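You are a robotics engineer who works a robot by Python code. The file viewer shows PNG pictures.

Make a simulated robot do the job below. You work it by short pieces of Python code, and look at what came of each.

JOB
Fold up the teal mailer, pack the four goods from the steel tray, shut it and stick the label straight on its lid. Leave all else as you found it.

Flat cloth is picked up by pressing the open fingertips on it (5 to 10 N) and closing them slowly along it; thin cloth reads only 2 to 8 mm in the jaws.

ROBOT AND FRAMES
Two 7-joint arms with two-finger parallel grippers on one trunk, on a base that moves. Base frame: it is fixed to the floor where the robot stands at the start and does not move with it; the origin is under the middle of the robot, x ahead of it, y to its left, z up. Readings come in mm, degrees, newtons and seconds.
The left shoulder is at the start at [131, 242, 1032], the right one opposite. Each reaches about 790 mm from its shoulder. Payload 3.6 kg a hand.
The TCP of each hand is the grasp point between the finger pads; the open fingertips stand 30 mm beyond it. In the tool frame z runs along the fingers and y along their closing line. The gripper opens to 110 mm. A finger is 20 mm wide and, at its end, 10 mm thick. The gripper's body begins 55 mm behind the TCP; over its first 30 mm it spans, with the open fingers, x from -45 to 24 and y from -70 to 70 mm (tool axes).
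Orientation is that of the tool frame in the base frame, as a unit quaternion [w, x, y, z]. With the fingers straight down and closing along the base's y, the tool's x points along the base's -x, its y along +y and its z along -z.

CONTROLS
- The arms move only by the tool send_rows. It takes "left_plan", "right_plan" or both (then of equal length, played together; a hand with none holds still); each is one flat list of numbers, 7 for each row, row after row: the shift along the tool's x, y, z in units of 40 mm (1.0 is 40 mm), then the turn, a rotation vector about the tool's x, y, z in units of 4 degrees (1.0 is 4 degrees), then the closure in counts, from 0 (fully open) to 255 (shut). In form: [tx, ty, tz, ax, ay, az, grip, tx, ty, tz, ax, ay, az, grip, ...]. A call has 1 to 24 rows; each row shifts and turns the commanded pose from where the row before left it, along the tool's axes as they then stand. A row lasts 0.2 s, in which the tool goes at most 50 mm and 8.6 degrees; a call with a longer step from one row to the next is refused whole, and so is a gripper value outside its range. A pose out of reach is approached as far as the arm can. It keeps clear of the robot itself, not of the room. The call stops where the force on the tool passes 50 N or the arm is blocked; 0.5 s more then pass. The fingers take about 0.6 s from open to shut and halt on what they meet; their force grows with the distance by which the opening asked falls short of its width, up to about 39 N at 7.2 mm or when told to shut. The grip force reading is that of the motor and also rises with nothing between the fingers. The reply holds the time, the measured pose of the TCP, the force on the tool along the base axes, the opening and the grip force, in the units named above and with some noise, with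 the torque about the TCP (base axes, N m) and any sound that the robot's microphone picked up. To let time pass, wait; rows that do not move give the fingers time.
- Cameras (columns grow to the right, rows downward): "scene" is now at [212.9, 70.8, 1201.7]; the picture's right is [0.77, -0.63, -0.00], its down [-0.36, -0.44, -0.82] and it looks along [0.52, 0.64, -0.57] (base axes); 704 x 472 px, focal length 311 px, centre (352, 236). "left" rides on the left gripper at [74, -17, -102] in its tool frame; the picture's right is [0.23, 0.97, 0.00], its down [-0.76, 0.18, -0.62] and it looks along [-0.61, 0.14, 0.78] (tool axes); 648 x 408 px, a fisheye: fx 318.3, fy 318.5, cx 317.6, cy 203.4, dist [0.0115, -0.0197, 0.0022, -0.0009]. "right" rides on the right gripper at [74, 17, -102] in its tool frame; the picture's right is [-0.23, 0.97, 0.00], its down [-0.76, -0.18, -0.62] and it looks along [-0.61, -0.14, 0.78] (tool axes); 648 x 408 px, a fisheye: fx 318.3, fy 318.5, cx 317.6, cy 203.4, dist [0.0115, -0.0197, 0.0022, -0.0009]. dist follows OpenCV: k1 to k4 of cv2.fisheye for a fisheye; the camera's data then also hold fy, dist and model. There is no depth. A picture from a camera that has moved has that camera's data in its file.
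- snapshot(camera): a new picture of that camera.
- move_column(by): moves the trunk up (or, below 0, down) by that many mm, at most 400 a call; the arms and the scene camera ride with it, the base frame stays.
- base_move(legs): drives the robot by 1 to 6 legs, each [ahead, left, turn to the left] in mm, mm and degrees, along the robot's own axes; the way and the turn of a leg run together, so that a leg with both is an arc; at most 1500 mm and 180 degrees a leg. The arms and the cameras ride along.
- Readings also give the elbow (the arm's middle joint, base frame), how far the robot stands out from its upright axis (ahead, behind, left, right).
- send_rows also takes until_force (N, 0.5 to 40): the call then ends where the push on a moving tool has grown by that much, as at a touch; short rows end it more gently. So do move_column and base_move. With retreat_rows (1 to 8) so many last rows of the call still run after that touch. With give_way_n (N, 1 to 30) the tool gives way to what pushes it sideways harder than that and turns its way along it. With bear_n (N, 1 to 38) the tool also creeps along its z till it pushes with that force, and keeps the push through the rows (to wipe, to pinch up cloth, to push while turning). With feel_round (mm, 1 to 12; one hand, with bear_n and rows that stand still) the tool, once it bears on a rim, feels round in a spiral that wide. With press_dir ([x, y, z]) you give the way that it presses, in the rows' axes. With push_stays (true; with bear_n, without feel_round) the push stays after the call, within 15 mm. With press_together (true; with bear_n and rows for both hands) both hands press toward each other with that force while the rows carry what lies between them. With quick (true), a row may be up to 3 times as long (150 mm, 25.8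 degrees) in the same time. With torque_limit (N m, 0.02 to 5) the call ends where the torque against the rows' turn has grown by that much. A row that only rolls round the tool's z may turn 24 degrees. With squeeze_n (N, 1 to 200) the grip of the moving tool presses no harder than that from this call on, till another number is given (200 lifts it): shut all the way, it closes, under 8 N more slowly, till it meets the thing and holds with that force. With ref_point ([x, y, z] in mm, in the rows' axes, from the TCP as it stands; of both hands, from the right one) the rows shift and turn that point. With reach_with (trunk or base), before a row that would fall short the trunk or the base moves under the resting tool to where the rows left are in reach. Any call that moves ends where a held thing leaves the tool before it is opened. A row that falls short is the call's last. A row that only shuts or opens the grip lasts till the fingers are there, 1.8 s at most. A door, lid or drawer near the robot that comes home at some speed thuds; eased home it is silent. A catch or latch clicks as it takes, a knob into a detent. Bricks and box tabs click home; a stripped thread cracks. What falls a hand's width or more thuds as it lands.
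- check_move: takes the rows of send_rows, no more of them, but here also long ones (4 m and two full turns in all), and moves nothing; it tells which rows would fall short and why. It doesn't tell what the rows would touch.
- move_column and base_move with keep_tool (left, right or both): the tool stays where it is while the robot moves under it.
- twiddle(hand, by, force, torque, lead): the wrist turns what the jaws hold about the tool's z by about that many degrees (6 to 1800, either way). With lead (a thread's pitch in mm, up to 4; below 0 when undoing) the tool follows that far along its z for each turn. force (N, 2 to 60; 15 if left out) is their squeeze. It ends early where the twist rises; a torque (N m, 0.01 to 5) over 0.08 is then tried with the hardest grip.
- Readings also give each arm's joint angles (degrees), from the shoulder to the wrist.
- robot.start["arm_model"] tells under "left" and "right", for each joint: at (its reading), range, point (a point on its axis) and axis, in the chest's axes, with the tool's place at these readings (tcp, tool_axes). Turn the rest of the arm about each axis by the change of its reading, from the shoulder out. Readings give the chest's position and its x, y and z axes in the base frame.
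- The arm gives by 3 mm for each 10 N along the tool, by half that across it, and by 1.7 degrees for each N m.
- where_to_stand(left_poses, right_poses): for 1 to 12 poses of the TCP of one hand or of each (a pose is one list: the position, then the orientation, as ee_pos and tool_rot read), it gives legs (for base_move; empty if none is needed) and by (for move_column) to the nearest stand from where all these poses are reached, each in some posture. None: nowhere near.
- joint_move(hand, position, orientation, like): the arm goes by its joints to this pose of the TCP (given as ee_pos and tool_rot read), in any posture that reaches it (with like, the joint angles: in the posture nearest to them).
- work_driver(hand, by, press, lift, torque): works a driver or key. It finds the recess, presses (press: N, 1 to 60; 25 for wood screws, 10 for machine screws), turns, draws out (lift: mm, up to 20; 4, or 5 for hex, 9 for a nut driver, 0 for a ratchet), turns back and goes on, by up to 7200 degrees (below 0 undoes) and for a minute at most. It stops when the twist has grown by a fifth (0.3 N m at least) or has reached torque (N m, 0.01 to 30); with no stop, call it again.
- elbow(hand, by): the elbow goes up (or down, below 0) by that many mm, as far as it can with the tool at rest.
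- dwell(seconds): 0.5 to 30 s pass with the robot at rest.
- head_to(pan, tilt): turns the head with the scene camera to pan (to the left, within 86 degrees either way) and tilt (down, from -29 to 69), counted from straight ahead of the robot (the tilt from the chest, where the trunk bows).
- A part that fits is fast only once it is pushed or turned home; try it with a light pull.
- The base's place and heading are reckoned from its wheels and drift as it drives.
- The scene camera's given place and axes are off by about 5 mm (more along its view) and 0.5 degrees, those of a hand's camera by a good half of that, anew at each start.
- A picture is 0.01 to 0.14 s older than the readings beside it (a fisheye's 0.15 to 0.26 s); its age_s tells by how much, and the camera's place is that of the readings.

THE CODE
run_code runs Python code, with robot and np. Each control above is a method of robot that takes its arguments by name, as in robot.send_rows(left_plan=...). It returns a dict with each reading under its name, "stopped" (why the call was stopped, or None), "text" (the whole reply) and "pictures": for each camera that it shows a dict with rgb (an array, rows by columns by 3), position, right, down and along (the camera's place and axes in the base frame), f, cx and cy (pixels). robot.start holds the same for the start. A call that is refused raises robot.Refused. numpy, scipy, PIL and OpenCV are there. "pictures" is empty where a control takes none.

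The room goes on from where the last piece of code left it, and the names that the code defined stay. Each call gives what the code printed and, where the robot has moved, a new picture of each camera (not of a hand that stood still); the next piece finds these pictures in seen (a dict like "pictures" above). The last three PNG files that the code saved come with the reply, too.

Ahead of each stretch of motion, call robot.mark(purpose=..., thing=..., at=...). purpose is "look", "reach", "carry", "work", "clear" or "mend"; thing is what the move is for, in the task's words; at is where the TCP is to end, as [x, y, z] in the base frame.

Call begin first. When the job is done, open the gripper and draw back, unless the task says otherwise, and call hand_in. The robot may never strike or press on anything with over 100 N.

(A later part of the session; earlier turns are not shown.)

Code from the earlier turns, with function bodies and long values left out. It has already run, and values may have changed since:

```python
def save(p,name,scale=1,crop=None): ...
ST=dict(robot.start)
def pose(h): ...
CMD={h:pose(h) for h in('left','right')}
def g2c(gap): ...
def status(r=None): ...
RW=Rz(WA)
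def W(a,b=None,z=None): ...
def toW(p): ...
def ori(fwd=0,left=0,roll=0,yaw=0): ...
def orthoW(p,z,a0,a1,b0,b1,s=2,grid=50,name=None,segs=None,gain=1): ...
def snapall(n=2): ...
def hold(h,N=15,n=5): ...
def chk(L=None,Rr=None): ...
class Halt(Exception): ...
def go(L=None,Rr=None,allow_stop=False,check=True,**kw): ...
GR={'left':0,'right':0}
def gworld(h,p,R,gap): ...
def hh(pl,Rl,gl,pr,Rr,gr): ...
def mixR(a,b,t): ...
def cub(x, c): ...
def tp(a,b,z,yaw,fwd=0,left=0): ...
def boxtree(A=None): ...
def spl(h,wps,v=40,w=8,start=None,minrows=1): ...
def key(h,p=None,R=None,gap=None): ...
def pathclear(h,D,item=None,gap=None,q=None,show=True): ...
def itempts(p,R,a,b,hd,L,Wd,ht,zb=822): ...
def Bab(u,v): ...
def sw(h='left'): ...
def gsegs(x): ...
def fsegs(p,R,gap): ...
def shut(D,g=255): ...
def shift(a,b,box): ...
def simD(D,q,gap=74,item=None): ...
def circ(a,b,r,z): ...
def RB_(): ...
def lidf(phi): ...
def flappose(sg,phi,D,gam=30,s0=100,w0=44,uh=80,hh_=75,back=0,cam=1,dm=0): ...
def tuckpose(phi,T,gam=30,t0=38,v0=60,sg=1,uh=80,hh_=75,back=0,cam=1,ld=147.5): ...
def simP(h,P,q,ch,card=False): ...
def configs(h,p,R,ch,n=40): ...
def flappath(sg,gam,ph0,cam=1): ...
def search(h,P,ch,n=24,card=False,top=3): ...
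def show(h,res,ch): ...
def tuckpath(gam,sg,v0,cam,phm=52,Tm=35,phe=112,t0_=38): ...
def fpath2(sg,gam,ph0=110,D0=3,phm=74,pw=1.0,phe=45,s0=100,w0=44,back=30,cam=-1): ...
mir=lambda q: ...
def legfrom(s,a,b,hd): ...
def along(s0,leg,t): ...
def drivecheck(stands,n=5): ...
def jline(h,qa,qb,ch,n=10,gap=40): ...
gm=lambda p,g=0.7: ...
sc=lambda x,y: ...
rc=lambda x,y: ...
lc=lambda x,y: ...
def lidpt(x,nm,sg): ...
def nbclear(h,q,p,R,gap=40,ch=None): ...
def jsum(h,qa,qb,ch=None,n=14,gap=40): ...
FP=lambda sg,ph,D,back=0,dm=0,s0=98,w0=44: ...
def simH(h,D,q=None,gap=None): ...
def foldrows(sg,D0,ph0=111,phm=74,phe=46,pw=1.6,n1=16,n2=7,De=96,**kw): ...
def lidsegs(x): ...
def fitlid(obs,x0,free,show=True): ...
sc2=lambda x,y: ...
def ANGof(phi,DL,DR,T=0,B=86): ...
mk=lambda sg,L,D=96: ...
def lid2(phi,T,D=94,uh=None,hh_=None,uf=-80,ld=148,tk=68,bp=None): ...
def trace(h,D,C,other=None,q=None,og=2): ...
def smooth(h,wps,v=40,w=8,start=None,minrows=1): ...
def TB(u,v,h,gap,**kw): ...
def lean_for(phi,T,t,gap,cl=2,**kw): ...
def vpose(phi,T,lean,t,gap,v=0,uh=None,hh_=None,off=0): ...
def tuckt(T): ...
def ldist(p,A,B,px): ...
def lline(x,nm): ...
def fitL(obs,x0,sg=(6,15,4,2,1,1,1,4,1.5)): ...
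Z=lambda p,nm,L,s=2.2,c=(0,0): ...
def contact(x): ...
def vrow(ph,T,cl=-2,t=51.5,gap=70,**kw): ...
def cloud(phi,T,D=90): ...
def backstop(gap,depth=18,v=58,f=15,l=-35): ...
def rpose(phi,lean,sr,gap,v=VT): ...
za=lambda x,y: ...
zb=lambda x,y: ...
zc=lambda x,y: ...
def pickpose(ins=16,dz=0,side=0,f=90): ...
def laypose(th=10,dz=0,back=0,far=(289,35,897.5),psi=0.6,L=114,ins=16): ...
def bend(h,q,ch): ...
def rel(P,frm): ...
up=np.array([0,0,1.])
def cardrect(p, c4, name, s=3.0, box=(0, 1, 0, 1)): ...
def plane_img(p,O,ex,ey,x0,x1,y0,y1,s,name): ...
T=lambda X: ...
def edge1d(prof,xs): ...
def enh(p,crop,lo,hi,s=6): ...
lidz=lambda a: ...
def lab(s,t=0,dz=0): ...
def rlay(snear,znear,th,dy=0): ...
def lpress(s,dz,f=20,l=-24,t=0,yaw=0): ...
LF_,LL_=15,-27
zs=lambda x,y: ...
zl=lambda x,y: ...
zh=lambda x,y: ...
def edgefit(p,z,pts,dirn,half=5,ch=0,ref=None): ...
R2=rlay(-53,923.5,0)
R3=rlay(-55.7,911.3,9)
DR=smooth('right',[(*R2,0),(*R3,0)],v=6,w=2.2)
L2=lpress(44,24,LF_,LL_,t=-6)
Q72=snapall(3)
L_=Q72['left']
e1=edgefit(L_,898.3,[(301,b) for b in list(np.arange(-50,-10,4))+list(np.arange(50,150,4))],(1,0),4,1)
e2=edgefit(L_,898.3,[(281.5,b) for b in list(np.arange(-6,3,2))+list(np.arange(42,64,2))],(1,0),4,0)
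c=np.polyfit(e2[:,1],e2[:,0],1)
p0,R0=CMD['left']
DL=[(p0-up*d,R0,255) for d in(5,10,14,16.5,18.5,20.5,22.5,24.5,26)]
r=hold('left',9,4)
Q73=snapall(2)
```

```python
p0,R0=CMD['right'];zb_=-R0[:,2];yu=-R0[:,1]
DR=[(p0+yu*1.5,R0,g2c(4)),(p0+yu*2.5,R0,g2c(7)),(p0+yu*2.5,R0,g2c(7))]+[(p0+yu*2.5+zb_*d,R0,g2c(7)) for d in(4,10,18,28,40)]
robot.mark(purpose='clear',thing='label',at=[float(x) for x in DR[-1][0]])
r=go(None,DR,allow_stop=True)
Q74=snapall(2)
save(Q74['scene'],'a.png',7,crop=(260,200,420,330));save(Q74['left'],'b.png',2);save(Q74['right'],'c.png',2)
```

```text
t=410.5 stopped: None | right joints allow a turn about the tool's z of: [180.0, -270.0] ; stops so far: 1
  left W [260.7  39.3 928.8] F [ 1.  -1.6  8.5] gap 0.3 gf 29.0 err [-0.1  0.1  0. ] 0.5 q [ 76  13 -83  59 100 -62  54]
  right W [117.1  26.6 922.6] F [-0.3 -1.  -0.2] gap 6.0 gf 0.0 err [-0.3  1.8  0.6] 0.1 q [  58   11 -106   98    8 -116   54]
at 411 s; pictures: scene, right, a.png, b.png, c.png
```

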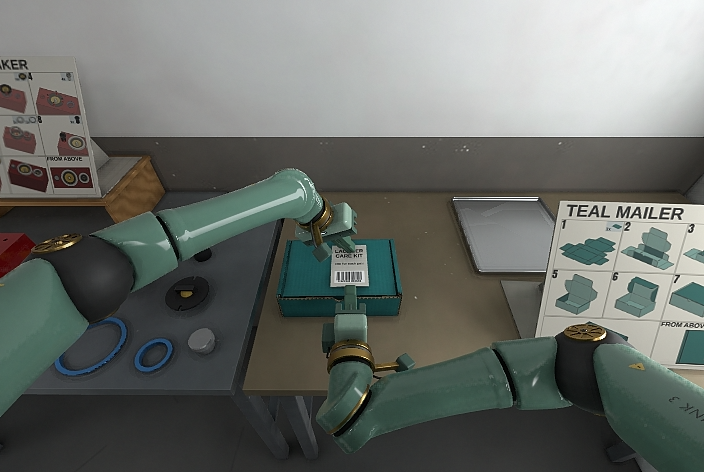

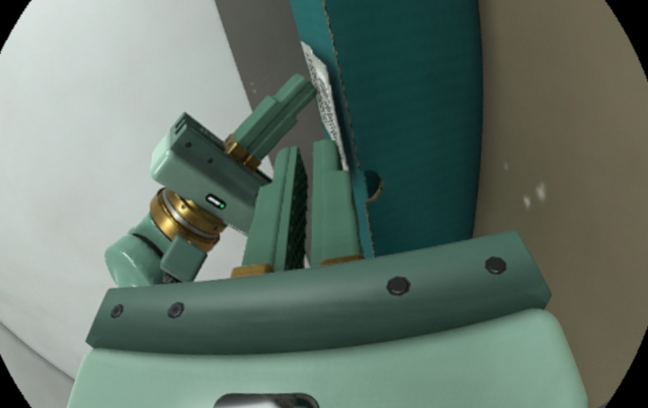

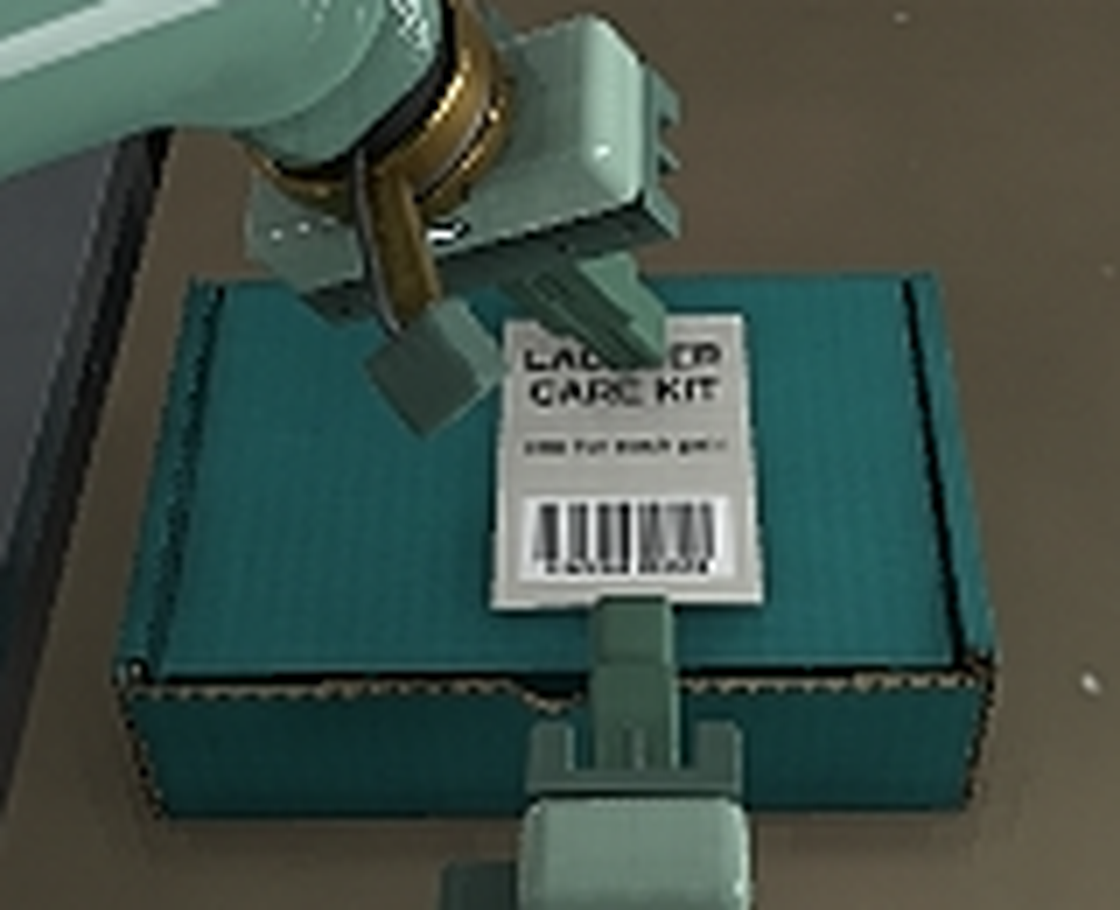

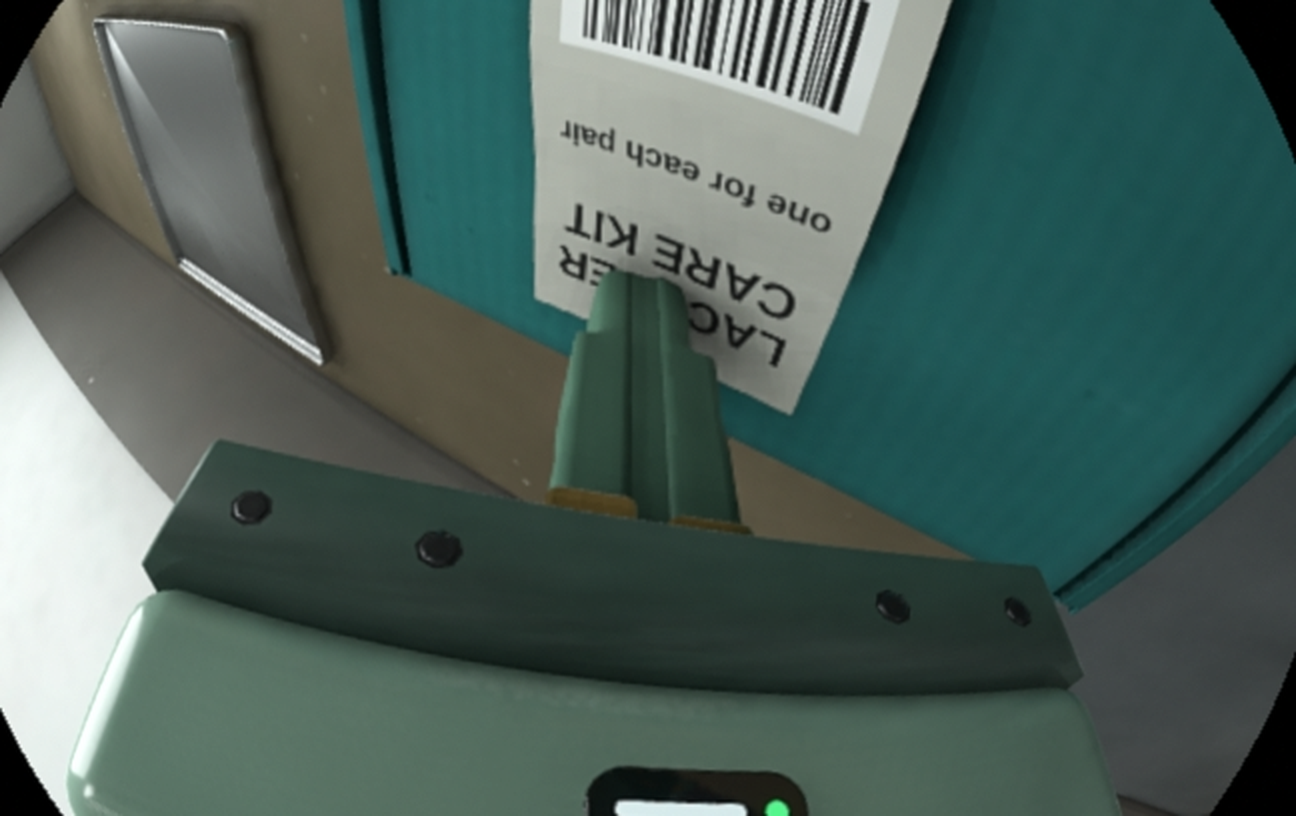

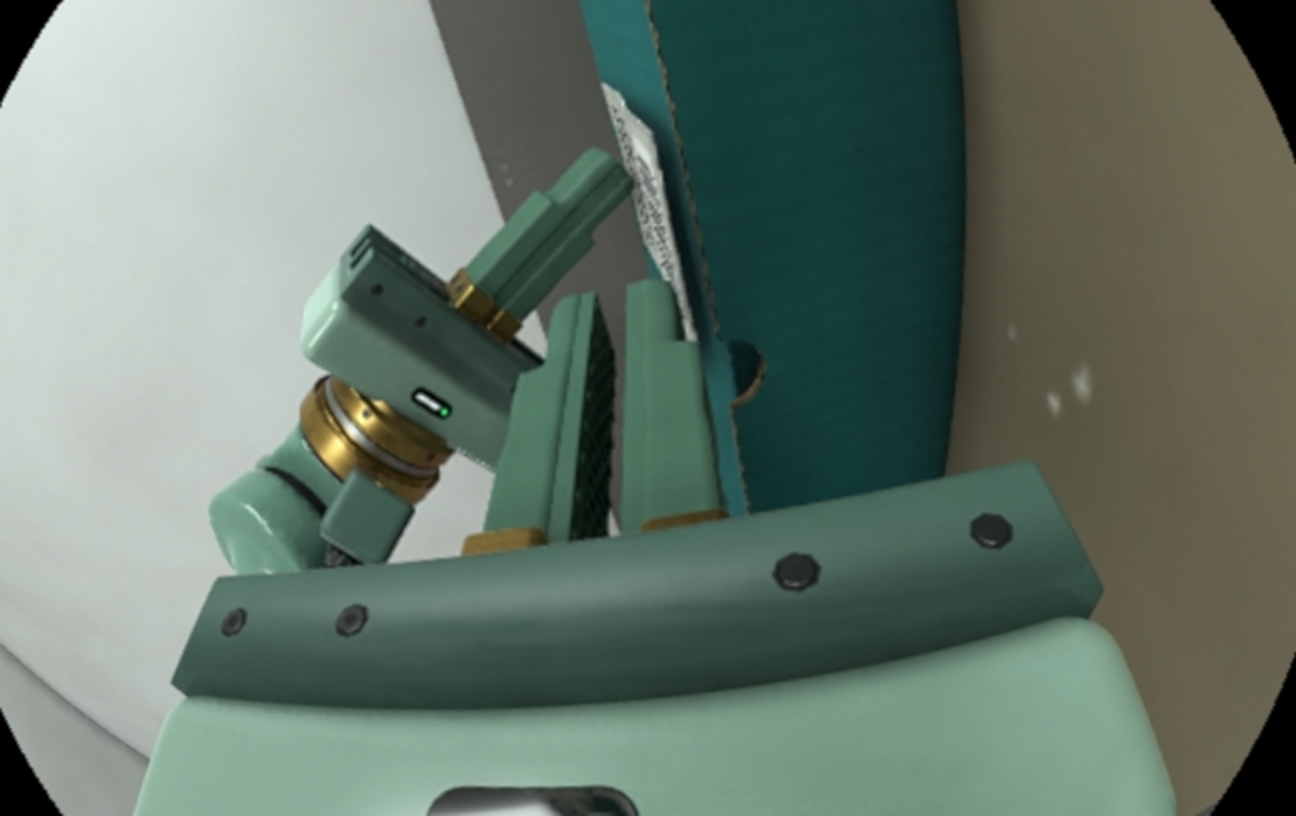

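```python
RREST=(W(70,-110,940),ori(fwd=80,roll=90,yaw=6))
pL,RL=CMD['left'];RL=lpress(0,0,LF_,LL_)[1]
dz0=(pose('left')[0]-lpress(44,0,LF_,LL_,t=-6)[0])[2];print('contact dz',dz0)
DR=smooth('right',[(W(95,10,928),CMD['right'][1],12),(*RREST,60)],v=28,w=5)
DL=smooth('left',[(pL+up*9,RL,0),(lpress(26,dz0+14,LF_,LL_,t=-6)[0],RL,0),(lpress(8,dz0+8,LF_,LL_,t=-6)[0],RL,0)],v=12,w=5,minrows=len(DR))
n=max(len(DL),len(DR));print(len(DL),len(DR),[hh(DL[min(i,len(DL)-1)][0],RL,1,*DR[min(i,len(DR)-1)][:2],30)[0] for i in range(n)],hh(*lpress(-30,5,LF_,LL_,t=-6),1,*RREST,60))
simH('right',DR)
robot.mark(purpose='work',thing='label',at=[float(x) for x in lpress(8,dz0,LF_,LL_,t=-6)[0]])
r=go(DL,DR,allow_stop=True)
def dab(N=9,n=4,deep=14):
    p0,R0=CMD['left'];g=GR['left']
    r=go([(p0-up*d,R0,g) for d in np.arange(2.5,deep+.1,2.5)],None,allow_stop=True,until_force=4,quiet=True);st=r.get('stopped')
    if not st: status(r);raise Halt('no touch')
    r=hold('left',N,n);status(r);return r
dab()
Q75=snapall(2)
save(Q75['scene'],'a.png',7,crop=(260,200,420,330));save(Q75['left'],'b.png',2);save(Q75['right'],'c.png',2)
```

```text
contact dz 5.577431278111362
6 6 [np.float64(65.5), np.float64(77.9), np.float64(92.5), np.float64(110.5), np.float64(130.4), np.float64(142.6)] (np.float64(117.4), 'body', 'f-')
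right box 9 card 148 nb 308 [  64   38 -118  124   -2 -113   57] sw -89 mg 20 dq 6 e 0 n 6
t=412.1 stopped: None | left joints allow a turn about the tool's z of: [230.0, -110.0] ; right joints allow a turn about the tool's z of: [240.0, -270.0] ; stops so far: 1
  left W [226.5  34.9 929.2] F [-0.2  0.  -0.1] gap 0.3 gf 29.7 err [ 0.5 -1.6 -6.6] 0.3 q [ 76  18 -85  72  95 -62  65]
  right W [  70.5 -109.   939.3] F [ 0.8 -0.2 -0.6] gap 60.0 gf 0.1 err [ 0.5  1.  -0.7] 0.4 q [  65   38 -118  124   -1 -113   58]
t=414.3 stopped: None | left joints allow a turn about the tool's z of: [230.0, -110.0] ; stops so far: 1
  left W [226.8  37.3 927.7] F [1.1 1.1 8.9] gap 0.3 gf 29.6 err [0. 0. 0.] 0.5 q [ 76  18 -85  72  94 -61  64]
  right W [  70.6 -108.4  938.2] F [ 0.4  0.  -0.4] gap 60.0 gf 0.1 err [ 0.6  1.6 -1.8] 0.4 q [  64   38 -118  124   -1 -113   58]
at 414 s; pictures: scene, right, left, a.png, b.png, c.png
```

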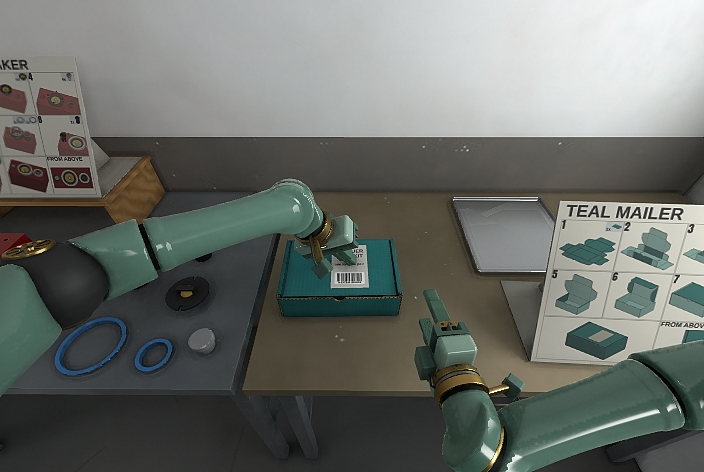

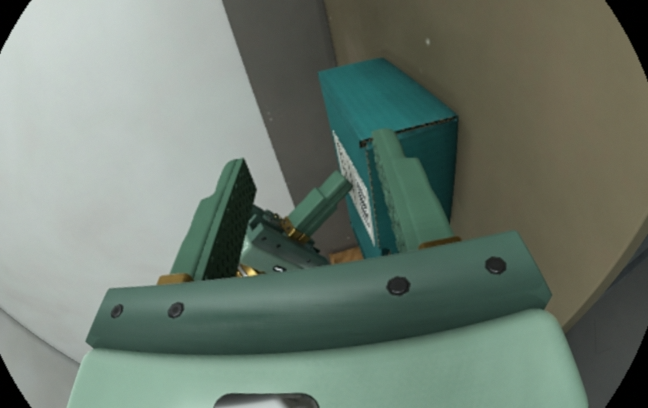

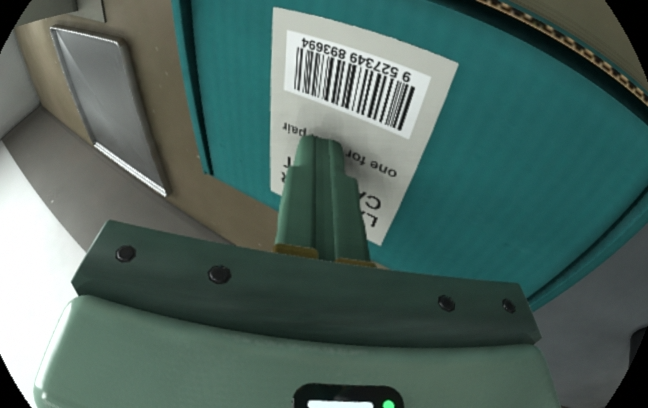

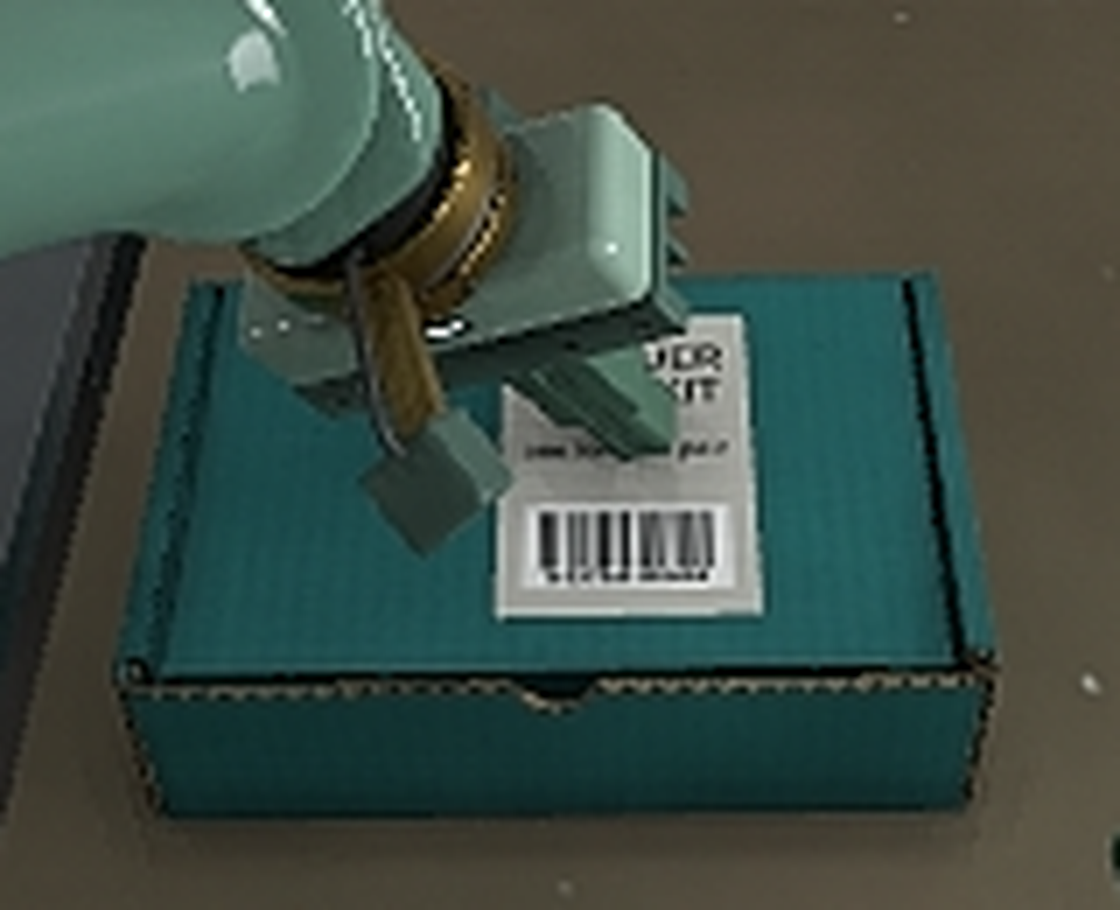

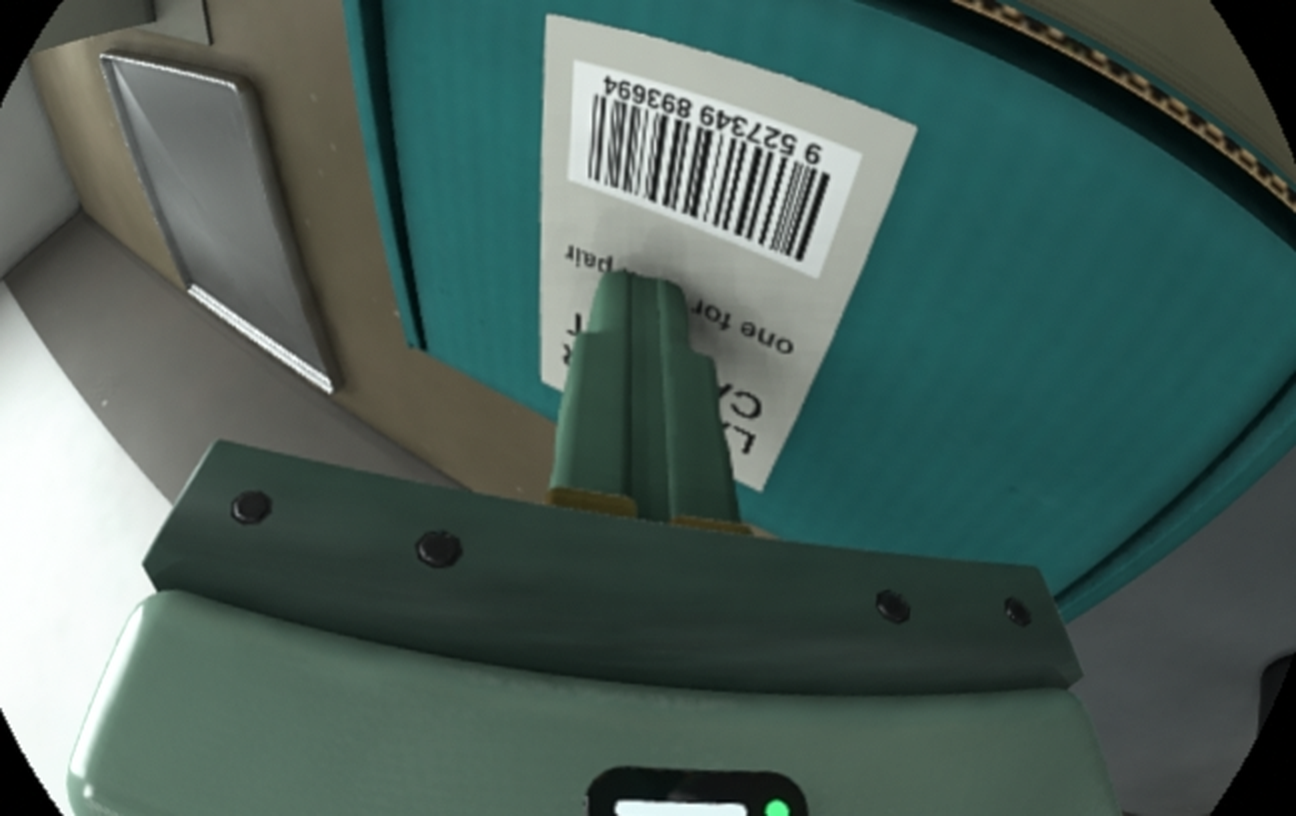

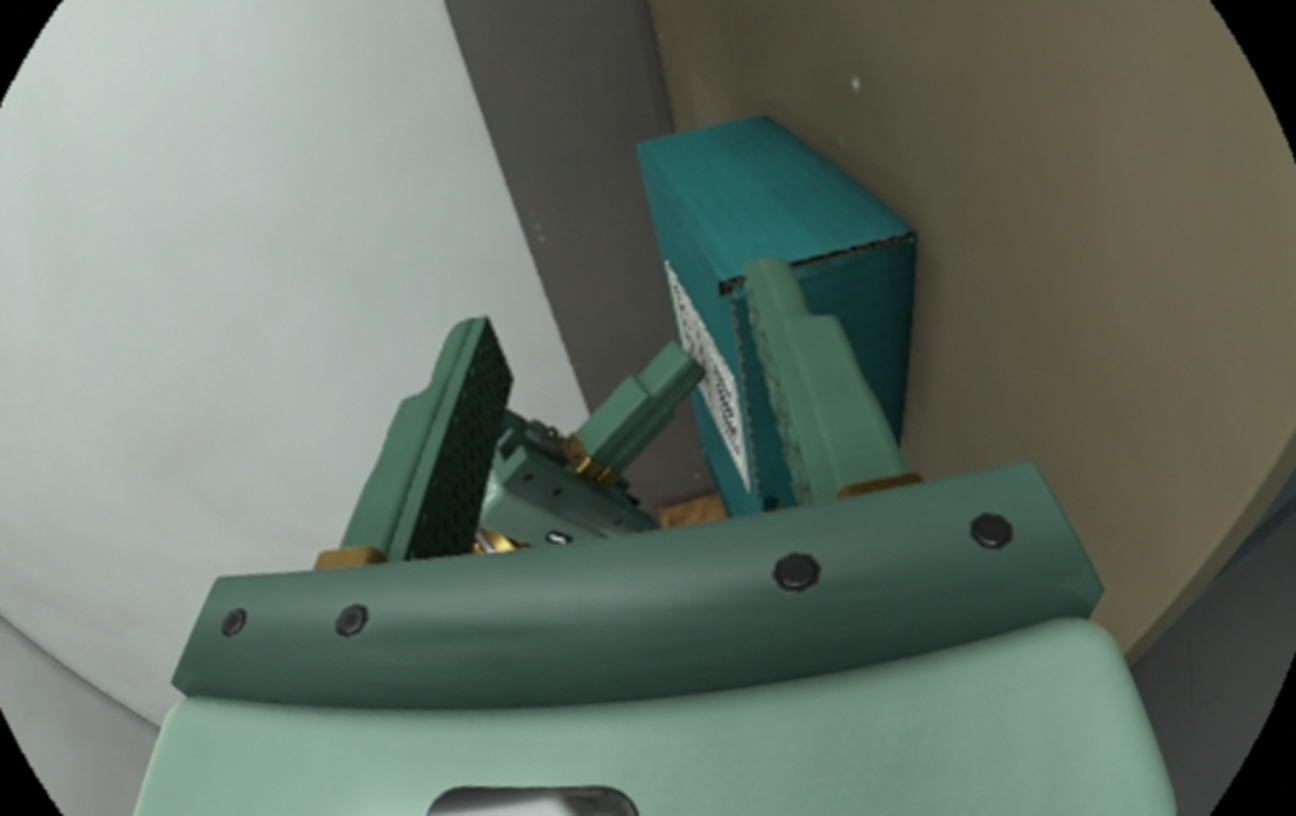

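```python
pL=CMD['left'][0]
DL=smooth('left',[(pL+up*15,RL,0),(lpress(-12,dz0+20,LF_,LL_,t=-6)[0],RL,0),(lpress(-31,dz0+13,LF_,LL_,t=-6)[0],RL,0)],v=14,w=5)
robot.mark(purpose='work',thing='label',at=[float(x) for x in lpress(-31,dz0,LF_,LL_,t=-6)[0]])
r=go(DL,None,allow_stop=True)
dab(10,4,deep=20)
Q76=snapall(2)
save(Q76['scene'],'a.png',7,crop=(260,200,420,330));save(Q76['left'],'b.png',2)
```

```text
t=415.9 stopped: None | left joints allow a turn about the tool's z of: [240.0, -90.0] ; stops so far: 1
  left W [185.7  33.6 935.5] F [-0.4 -0.5  0.8] gap 0.3 gf 29.4 err [-1.3 -2.2 -4.2] 0.5 q [ 76  23 -87  85  89 -62  76]
  right W [  71.1 -108.6  938.1] F [0.2 0.7 0.4] gap 60.0 gf 0.0 err [ 1.1  1.4 -1.9] 0.5 q [  64   38 -118  124   -1 -113   58]
t=418.5 stopped: None | left joints allow a turn about the tool's z of: [240.0, -100.0] ; stops so far: 1
  left W [186.3  35.1 925.7] F [-1.9  0.1  9.1] gap 0.3 gf 29.5 err [0. 0. 0.] 0.3 q [ 75  22 -87  84  88 -61  74]
  right W [  70.4 -108.4  938.3] F [0.  0.1 0. ] gap 60.0 gf 0.2 err [ 0.4  1.6 -1.7] 0.3 q [  64   38 -118  124   -1 -113   58]
at 419 s; pictures: scene, left, a.png, b.png
```

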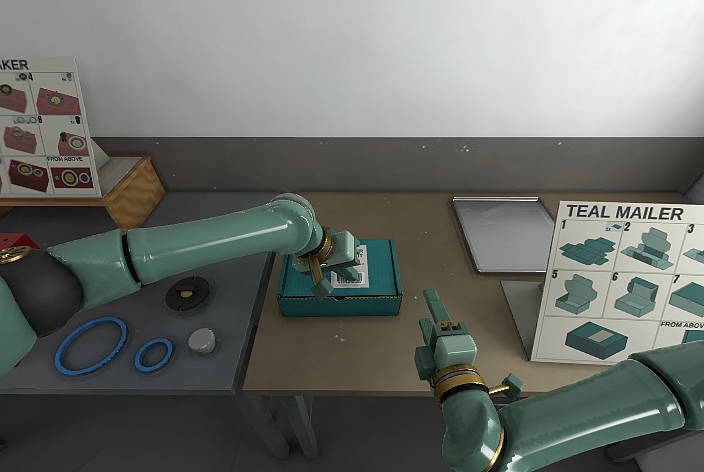

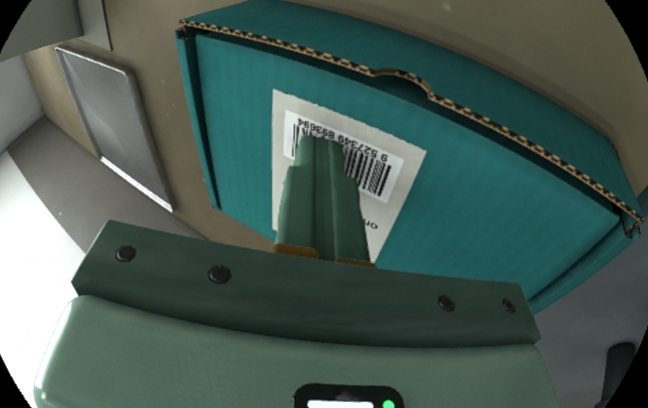

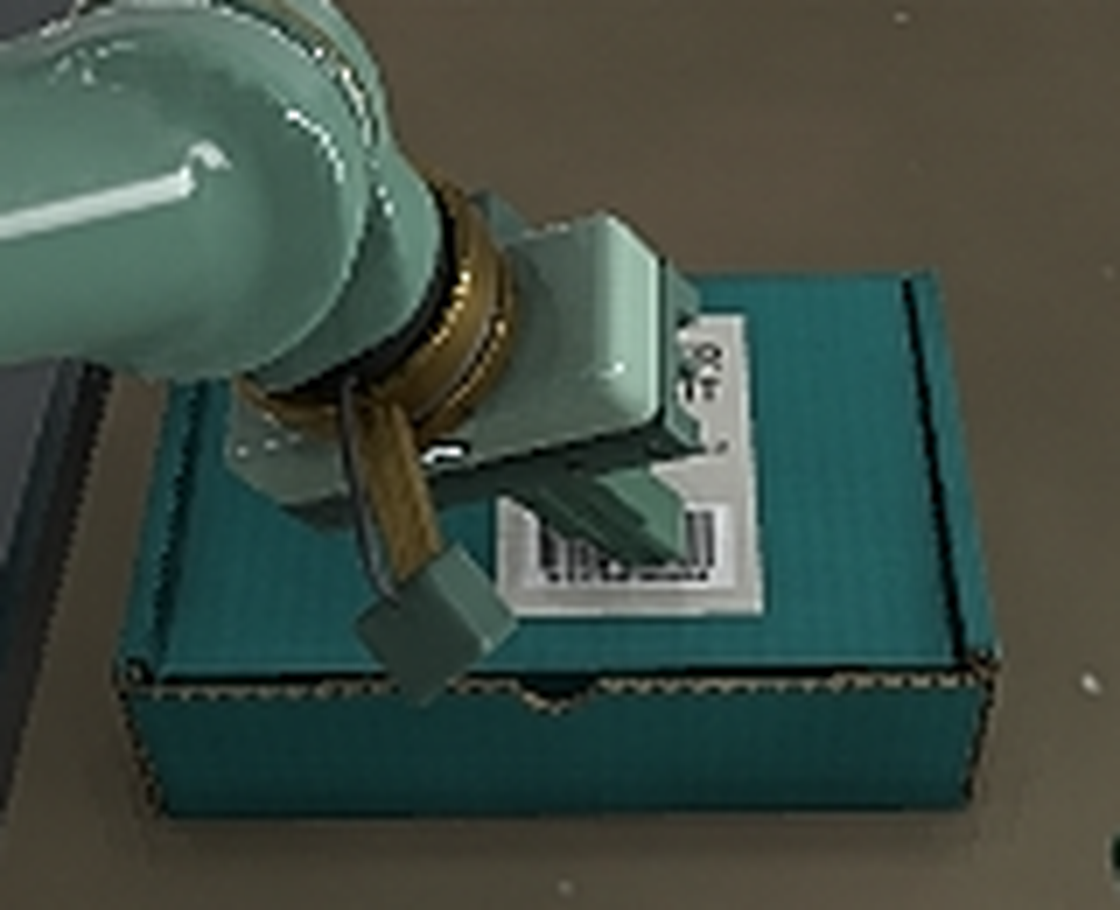

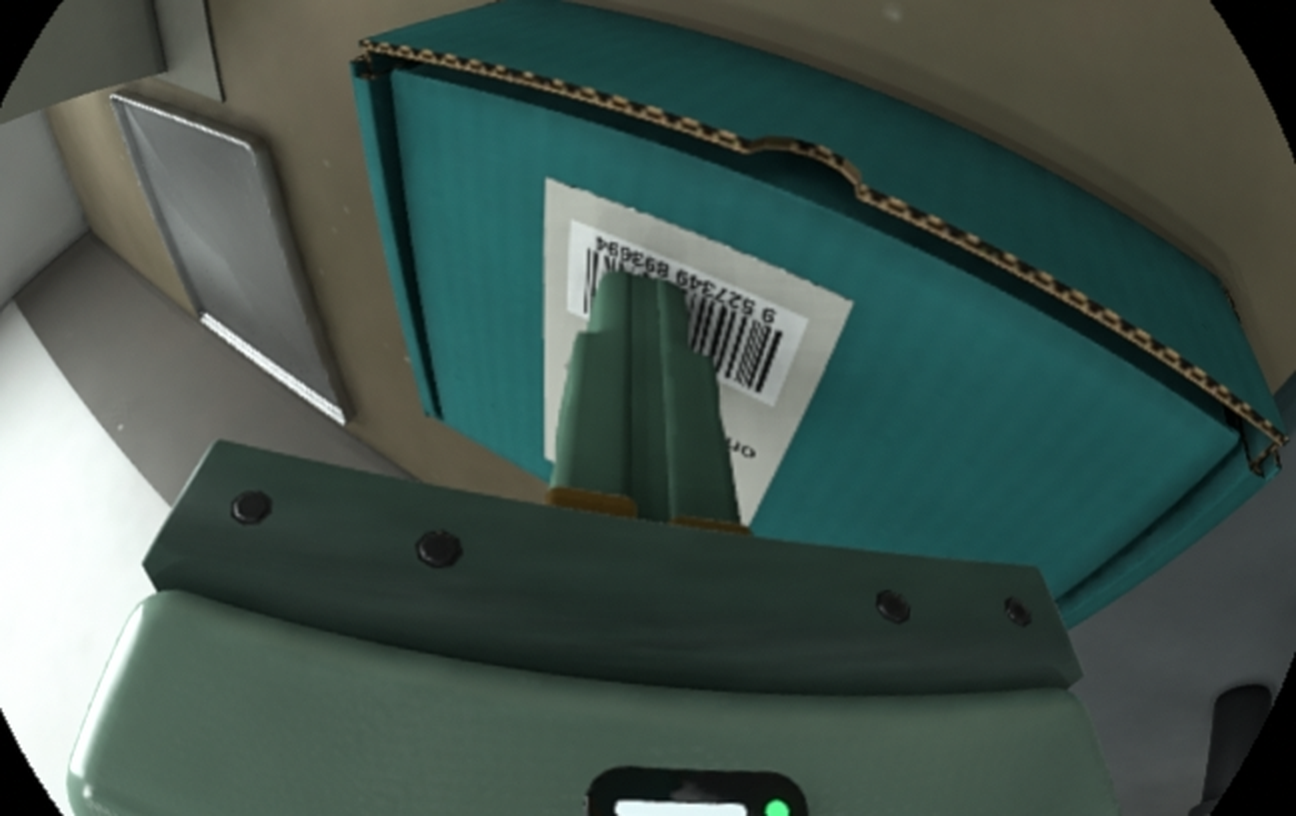

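```python
def epress(s,dz): return lpress(s+9.3,dz+3.7,22,0,t=0.5,yaw=1)
pL=CMD['left'][0]
E1=epress(-40,13)
DL=smooth('left',[(pL+up*18,mixR(RL,E1[1],.1),0),(epress(-40,24)[0]+RW@np.array([0,3,0]),mixR(RL,E1[1],.7),38),(*E1,42)],v=12,w=5.5)
for p,R,g in DL:
    G=gworld('left',p,R,110*(1-g/255));print(toW(p).round(),g,'low %.1f'%min(v[:,2].min() for v in G.values()),hh(p,R,110*(1-g/255),*pose('right'),60)[0])
allD=DL+[(*epress(s,0),g2c(42)) for s in(-40,0,40)]
simH('left',allD);print(chk(allD,None))
```

```text
[186.  35. 936.] 255.0 low 903.3 115.3
[186.  35. 945.] 253.55524624710688 low 911.4 113.7
[185.  34. 948.] 230.85396150658784 low 913.1 107.5
[184.  33. 950.] 196.15846408686218 low 913.9 100.4
[183.  32. 951.] 169.75190886393077 low 915.2 93.3
[183.  30. 948.] 161.21878242493042 low 914.3 85.7
[183.  28. 940.] 157.63636363636363 low 908.3 77.6
left box 1 card 291 nb 236 [ 83   1 -95  55  85 -79  84] sw 91 mg 24 dq 15 e 0 n 10
True
at 419 s; pictures: scene
```

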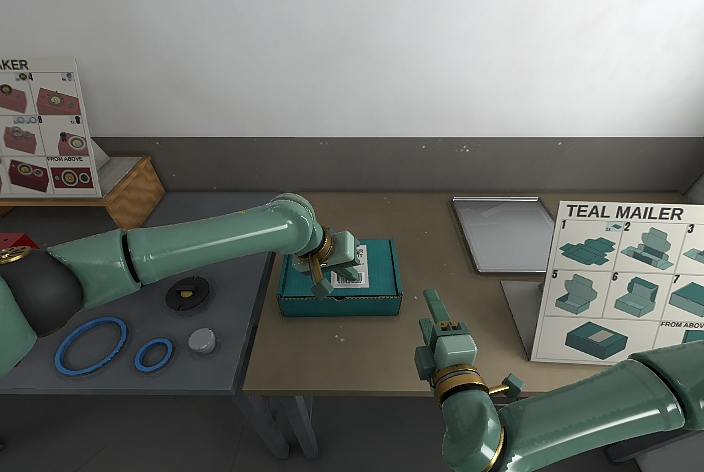

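```python
robot.mark(purpose='work',thing='label',at=[float(x) for x in epress(-40,0)[0]])
r=go(DL,None,allow_stop=True)
dab(14,4,deep=22)
print(ST['left_wrist_torque'])
Q77=snapall(2)
save(Q77['scene'],'a.png',7,crop=(260,200,420,330));save(Q77['left'],'b.png',2);save(Q77['right'],'c.png',3,crop=(220,40,480,280))
```

```text
t=421.4 stopped: None | left joints allow a turn about the tool's z of: [280.0, -60.0] ; stops so far: 1
  left W [183.1  27.2 934.6] F [ 0.2 -0.1 -0.1] gap 42.2 gf 0.1 err [ 0.3 -1.3 -5.2] 0.4 q [ 85  10 -99  82  83 -88 107]
  right W [  71.1 -108.6  938.1] F [-0.1 -0.5  0.4] gap 60.0 gf 0.1 err [ 1.1  1.4 -1.9] 0.6 q [  64   38 -118  124   -1 -113   58]
t=424.0 stopped: None | left joints allow a turn about the tool's z of: [280.0, -70.0] ; stops so far: 1
  left W [182.8  27.  926.3] F [-1.2  2.5 14.4] gap 42.3 gf 0.0 err [0. 0. 0.] 0.6 q [ 84   9 -99  81  82 -87 106]
  right W [  70.8 -108.8  939.9] F [ 0.5 -1.5  0.6] gap 60.0 gf 0.1 err [ 0.8  1.2 -0.1] 0.3 q [  64   38 -118  124   -1 -113   58]
[-0.05, 0.01, 0.02]
at 424 s; pictures: scene, left, a.png, b.png, c.png
```

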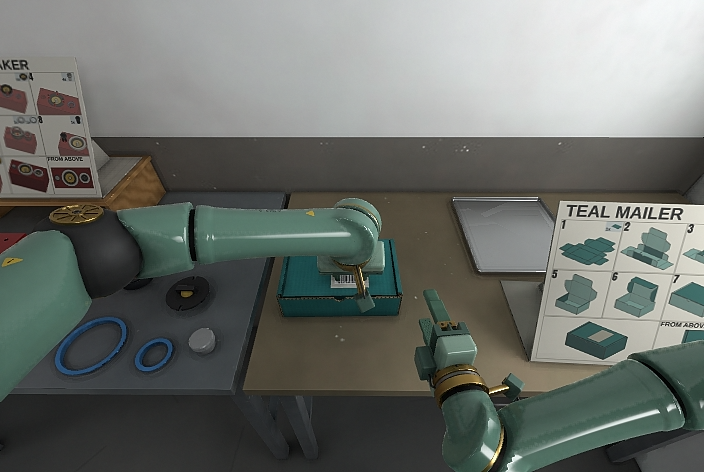

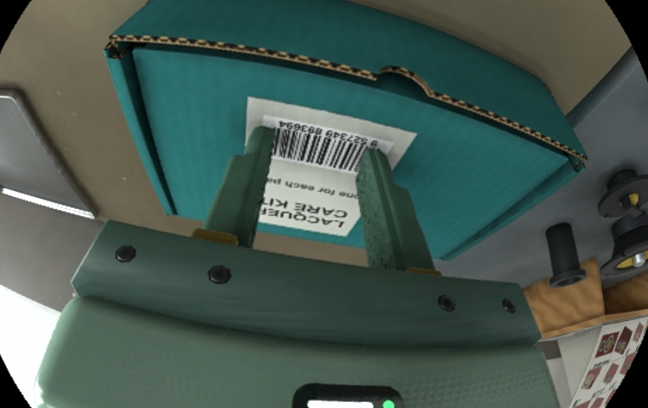

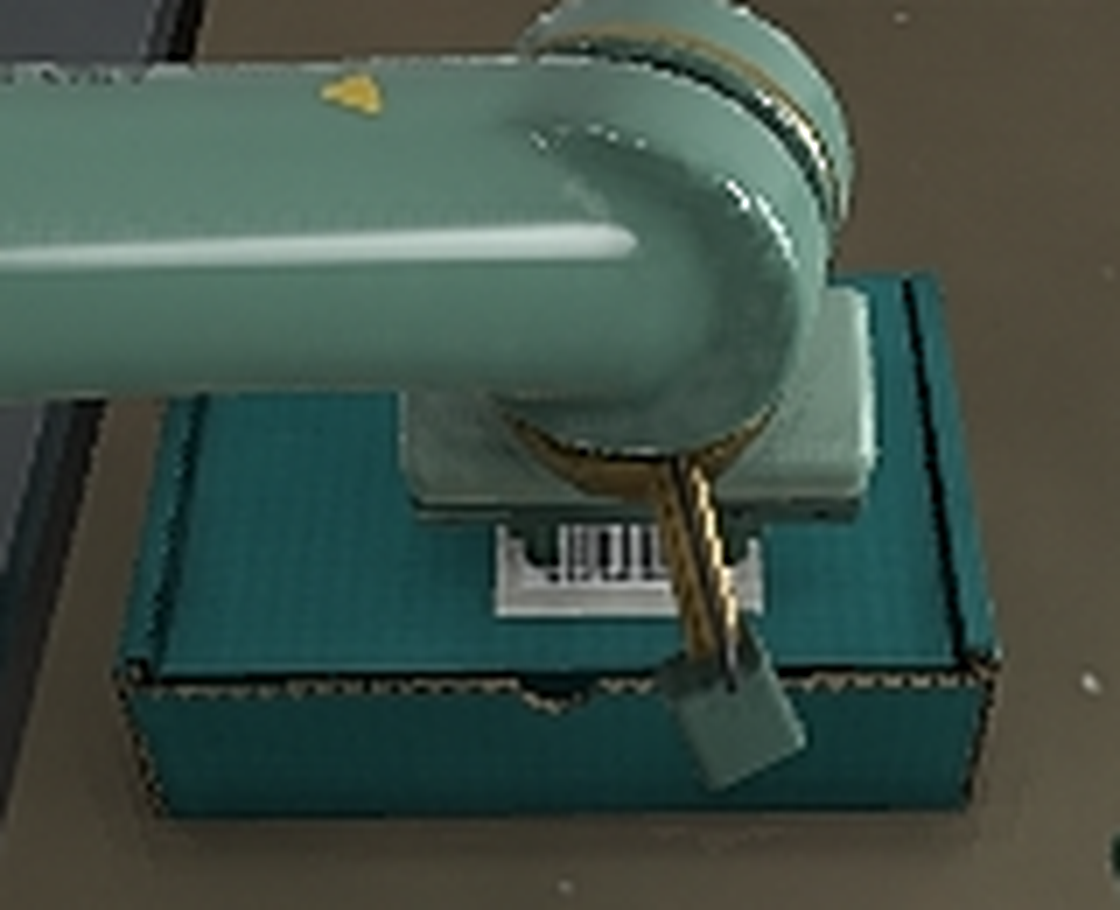

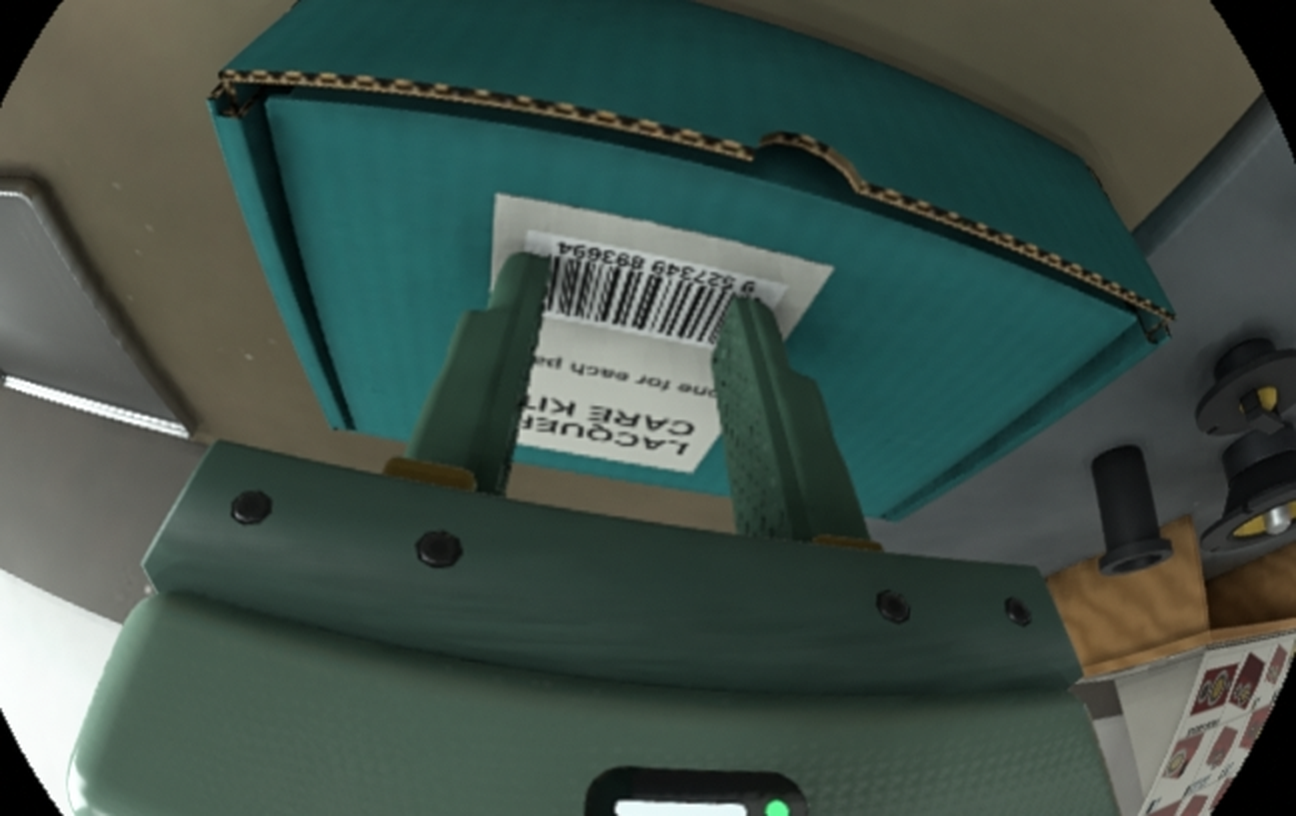

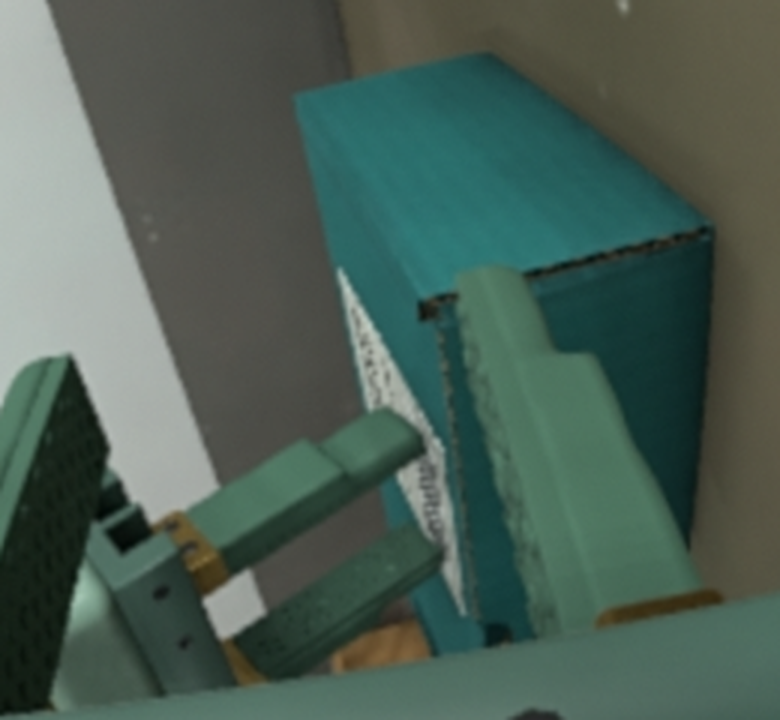

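```python
for s0,s1 in((-40,0),(0,40)):
    pL=CMD['left'][0];RE=epress(0,0)[1]
    DL=smooth('left',[(pL+up*17,RE,42),(epress((s0+s1)/2,22)[0],RE,42),(epress(s1,14)[0],RE,42)],v=14,w=5)
    robot.mark(purpose='work',thing='label',at=[float(x) for x in epress(s1,0)[0]])
    r=go(DL,None,allow_stop=True)
    dab(14,4,deep=22);print(ST['left_wrist_torque'])
Q78=snapall(2)
save(Q78['left'],'b.png',2);save(Q78['right'],'c.png',3,crop=(220,40,480,280))
```

```text
t=425.4 stopped: None | left joints allow a turn about the tool's z of: [270.0, -70.0] ; stops so far: 1
  left W [223.4  29.6 935.9] F [-0.5 -0.1  0.2] gap 42.3 gf 0.0 err [ 0.5  0.5 -6. ] 0.4 q [ 84   7 -96  71  84 -85  97]
  right W [  70.9 -108.5  940.3] F [ 0.4  0.5 -1. ] gap 60.0 gf 0.1 err [0.9 1.5 0.3] 0.5 q [  64   38 -118  124   -1 -113   58]
t=428.1 stopped: None | left joints allow a turn about the tool's z of: [260.0, -80.0] ; stops so far: 1
  left W [222.6  28.5 926.9] F [ 1.8  0.  14.3] gap 42.4 gf 0.7 err [0. 0. 0.] 0.7 q [ 83   6 -96  70  82 -83  96]
  right W [  69.2 -108.7  939.4] F [ 0.3 -0.2  0.1] gap 60.0 gf 0.0 err [-0.8  1.3 -0.6] 0.4 q [  64   38 -118  124   -1 -113   58]
[-0.03, -0.07, 0.02]
t=429.4 stopped: None | left joints allow a turn about the tool's z of: [250.0, -90.0] ; stops so far: 1
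  left W [264.7  30.2 937.7] F [-0.6 -0.2  0.6] gap 42.2 gf 0.0 err [ 1.9  0.4 -5.4] 0.2 q [ 83   2 -93  56  84 -81  85]
  right W [  70.7 -108.1  939.4] F [ 0.3 -0.7  0.8] gap 60.0 gf 0.0 err [ 0.7  1.9 -0.6] 0.5 q [  64   38 -118  124   -1 -113   58]
t=432.0 stopped: None | left joints allow a turn about the tool's z of: [250.0, -90.0] ; stops so far: 1
  left W [263.7  29.5 927.5] F [-1.1  0.7 14. ] gap 42.2 gf 0.3 err [0. 0. 0.] 0.6 q [ 82   1 -93  55  83 -80  84]
  right W [  70.  -108.4  940.9] F [ 0.3 -0.4  0. ] gap 60.0 gf 0.0 err [-0.   1.6  0.9] 0.3 q [  64   38 -118  124   -1 -113   58]
[-0.06, -0.01, 0.01]
at 432 s; pictures: scene, left, b.png, c.png
```

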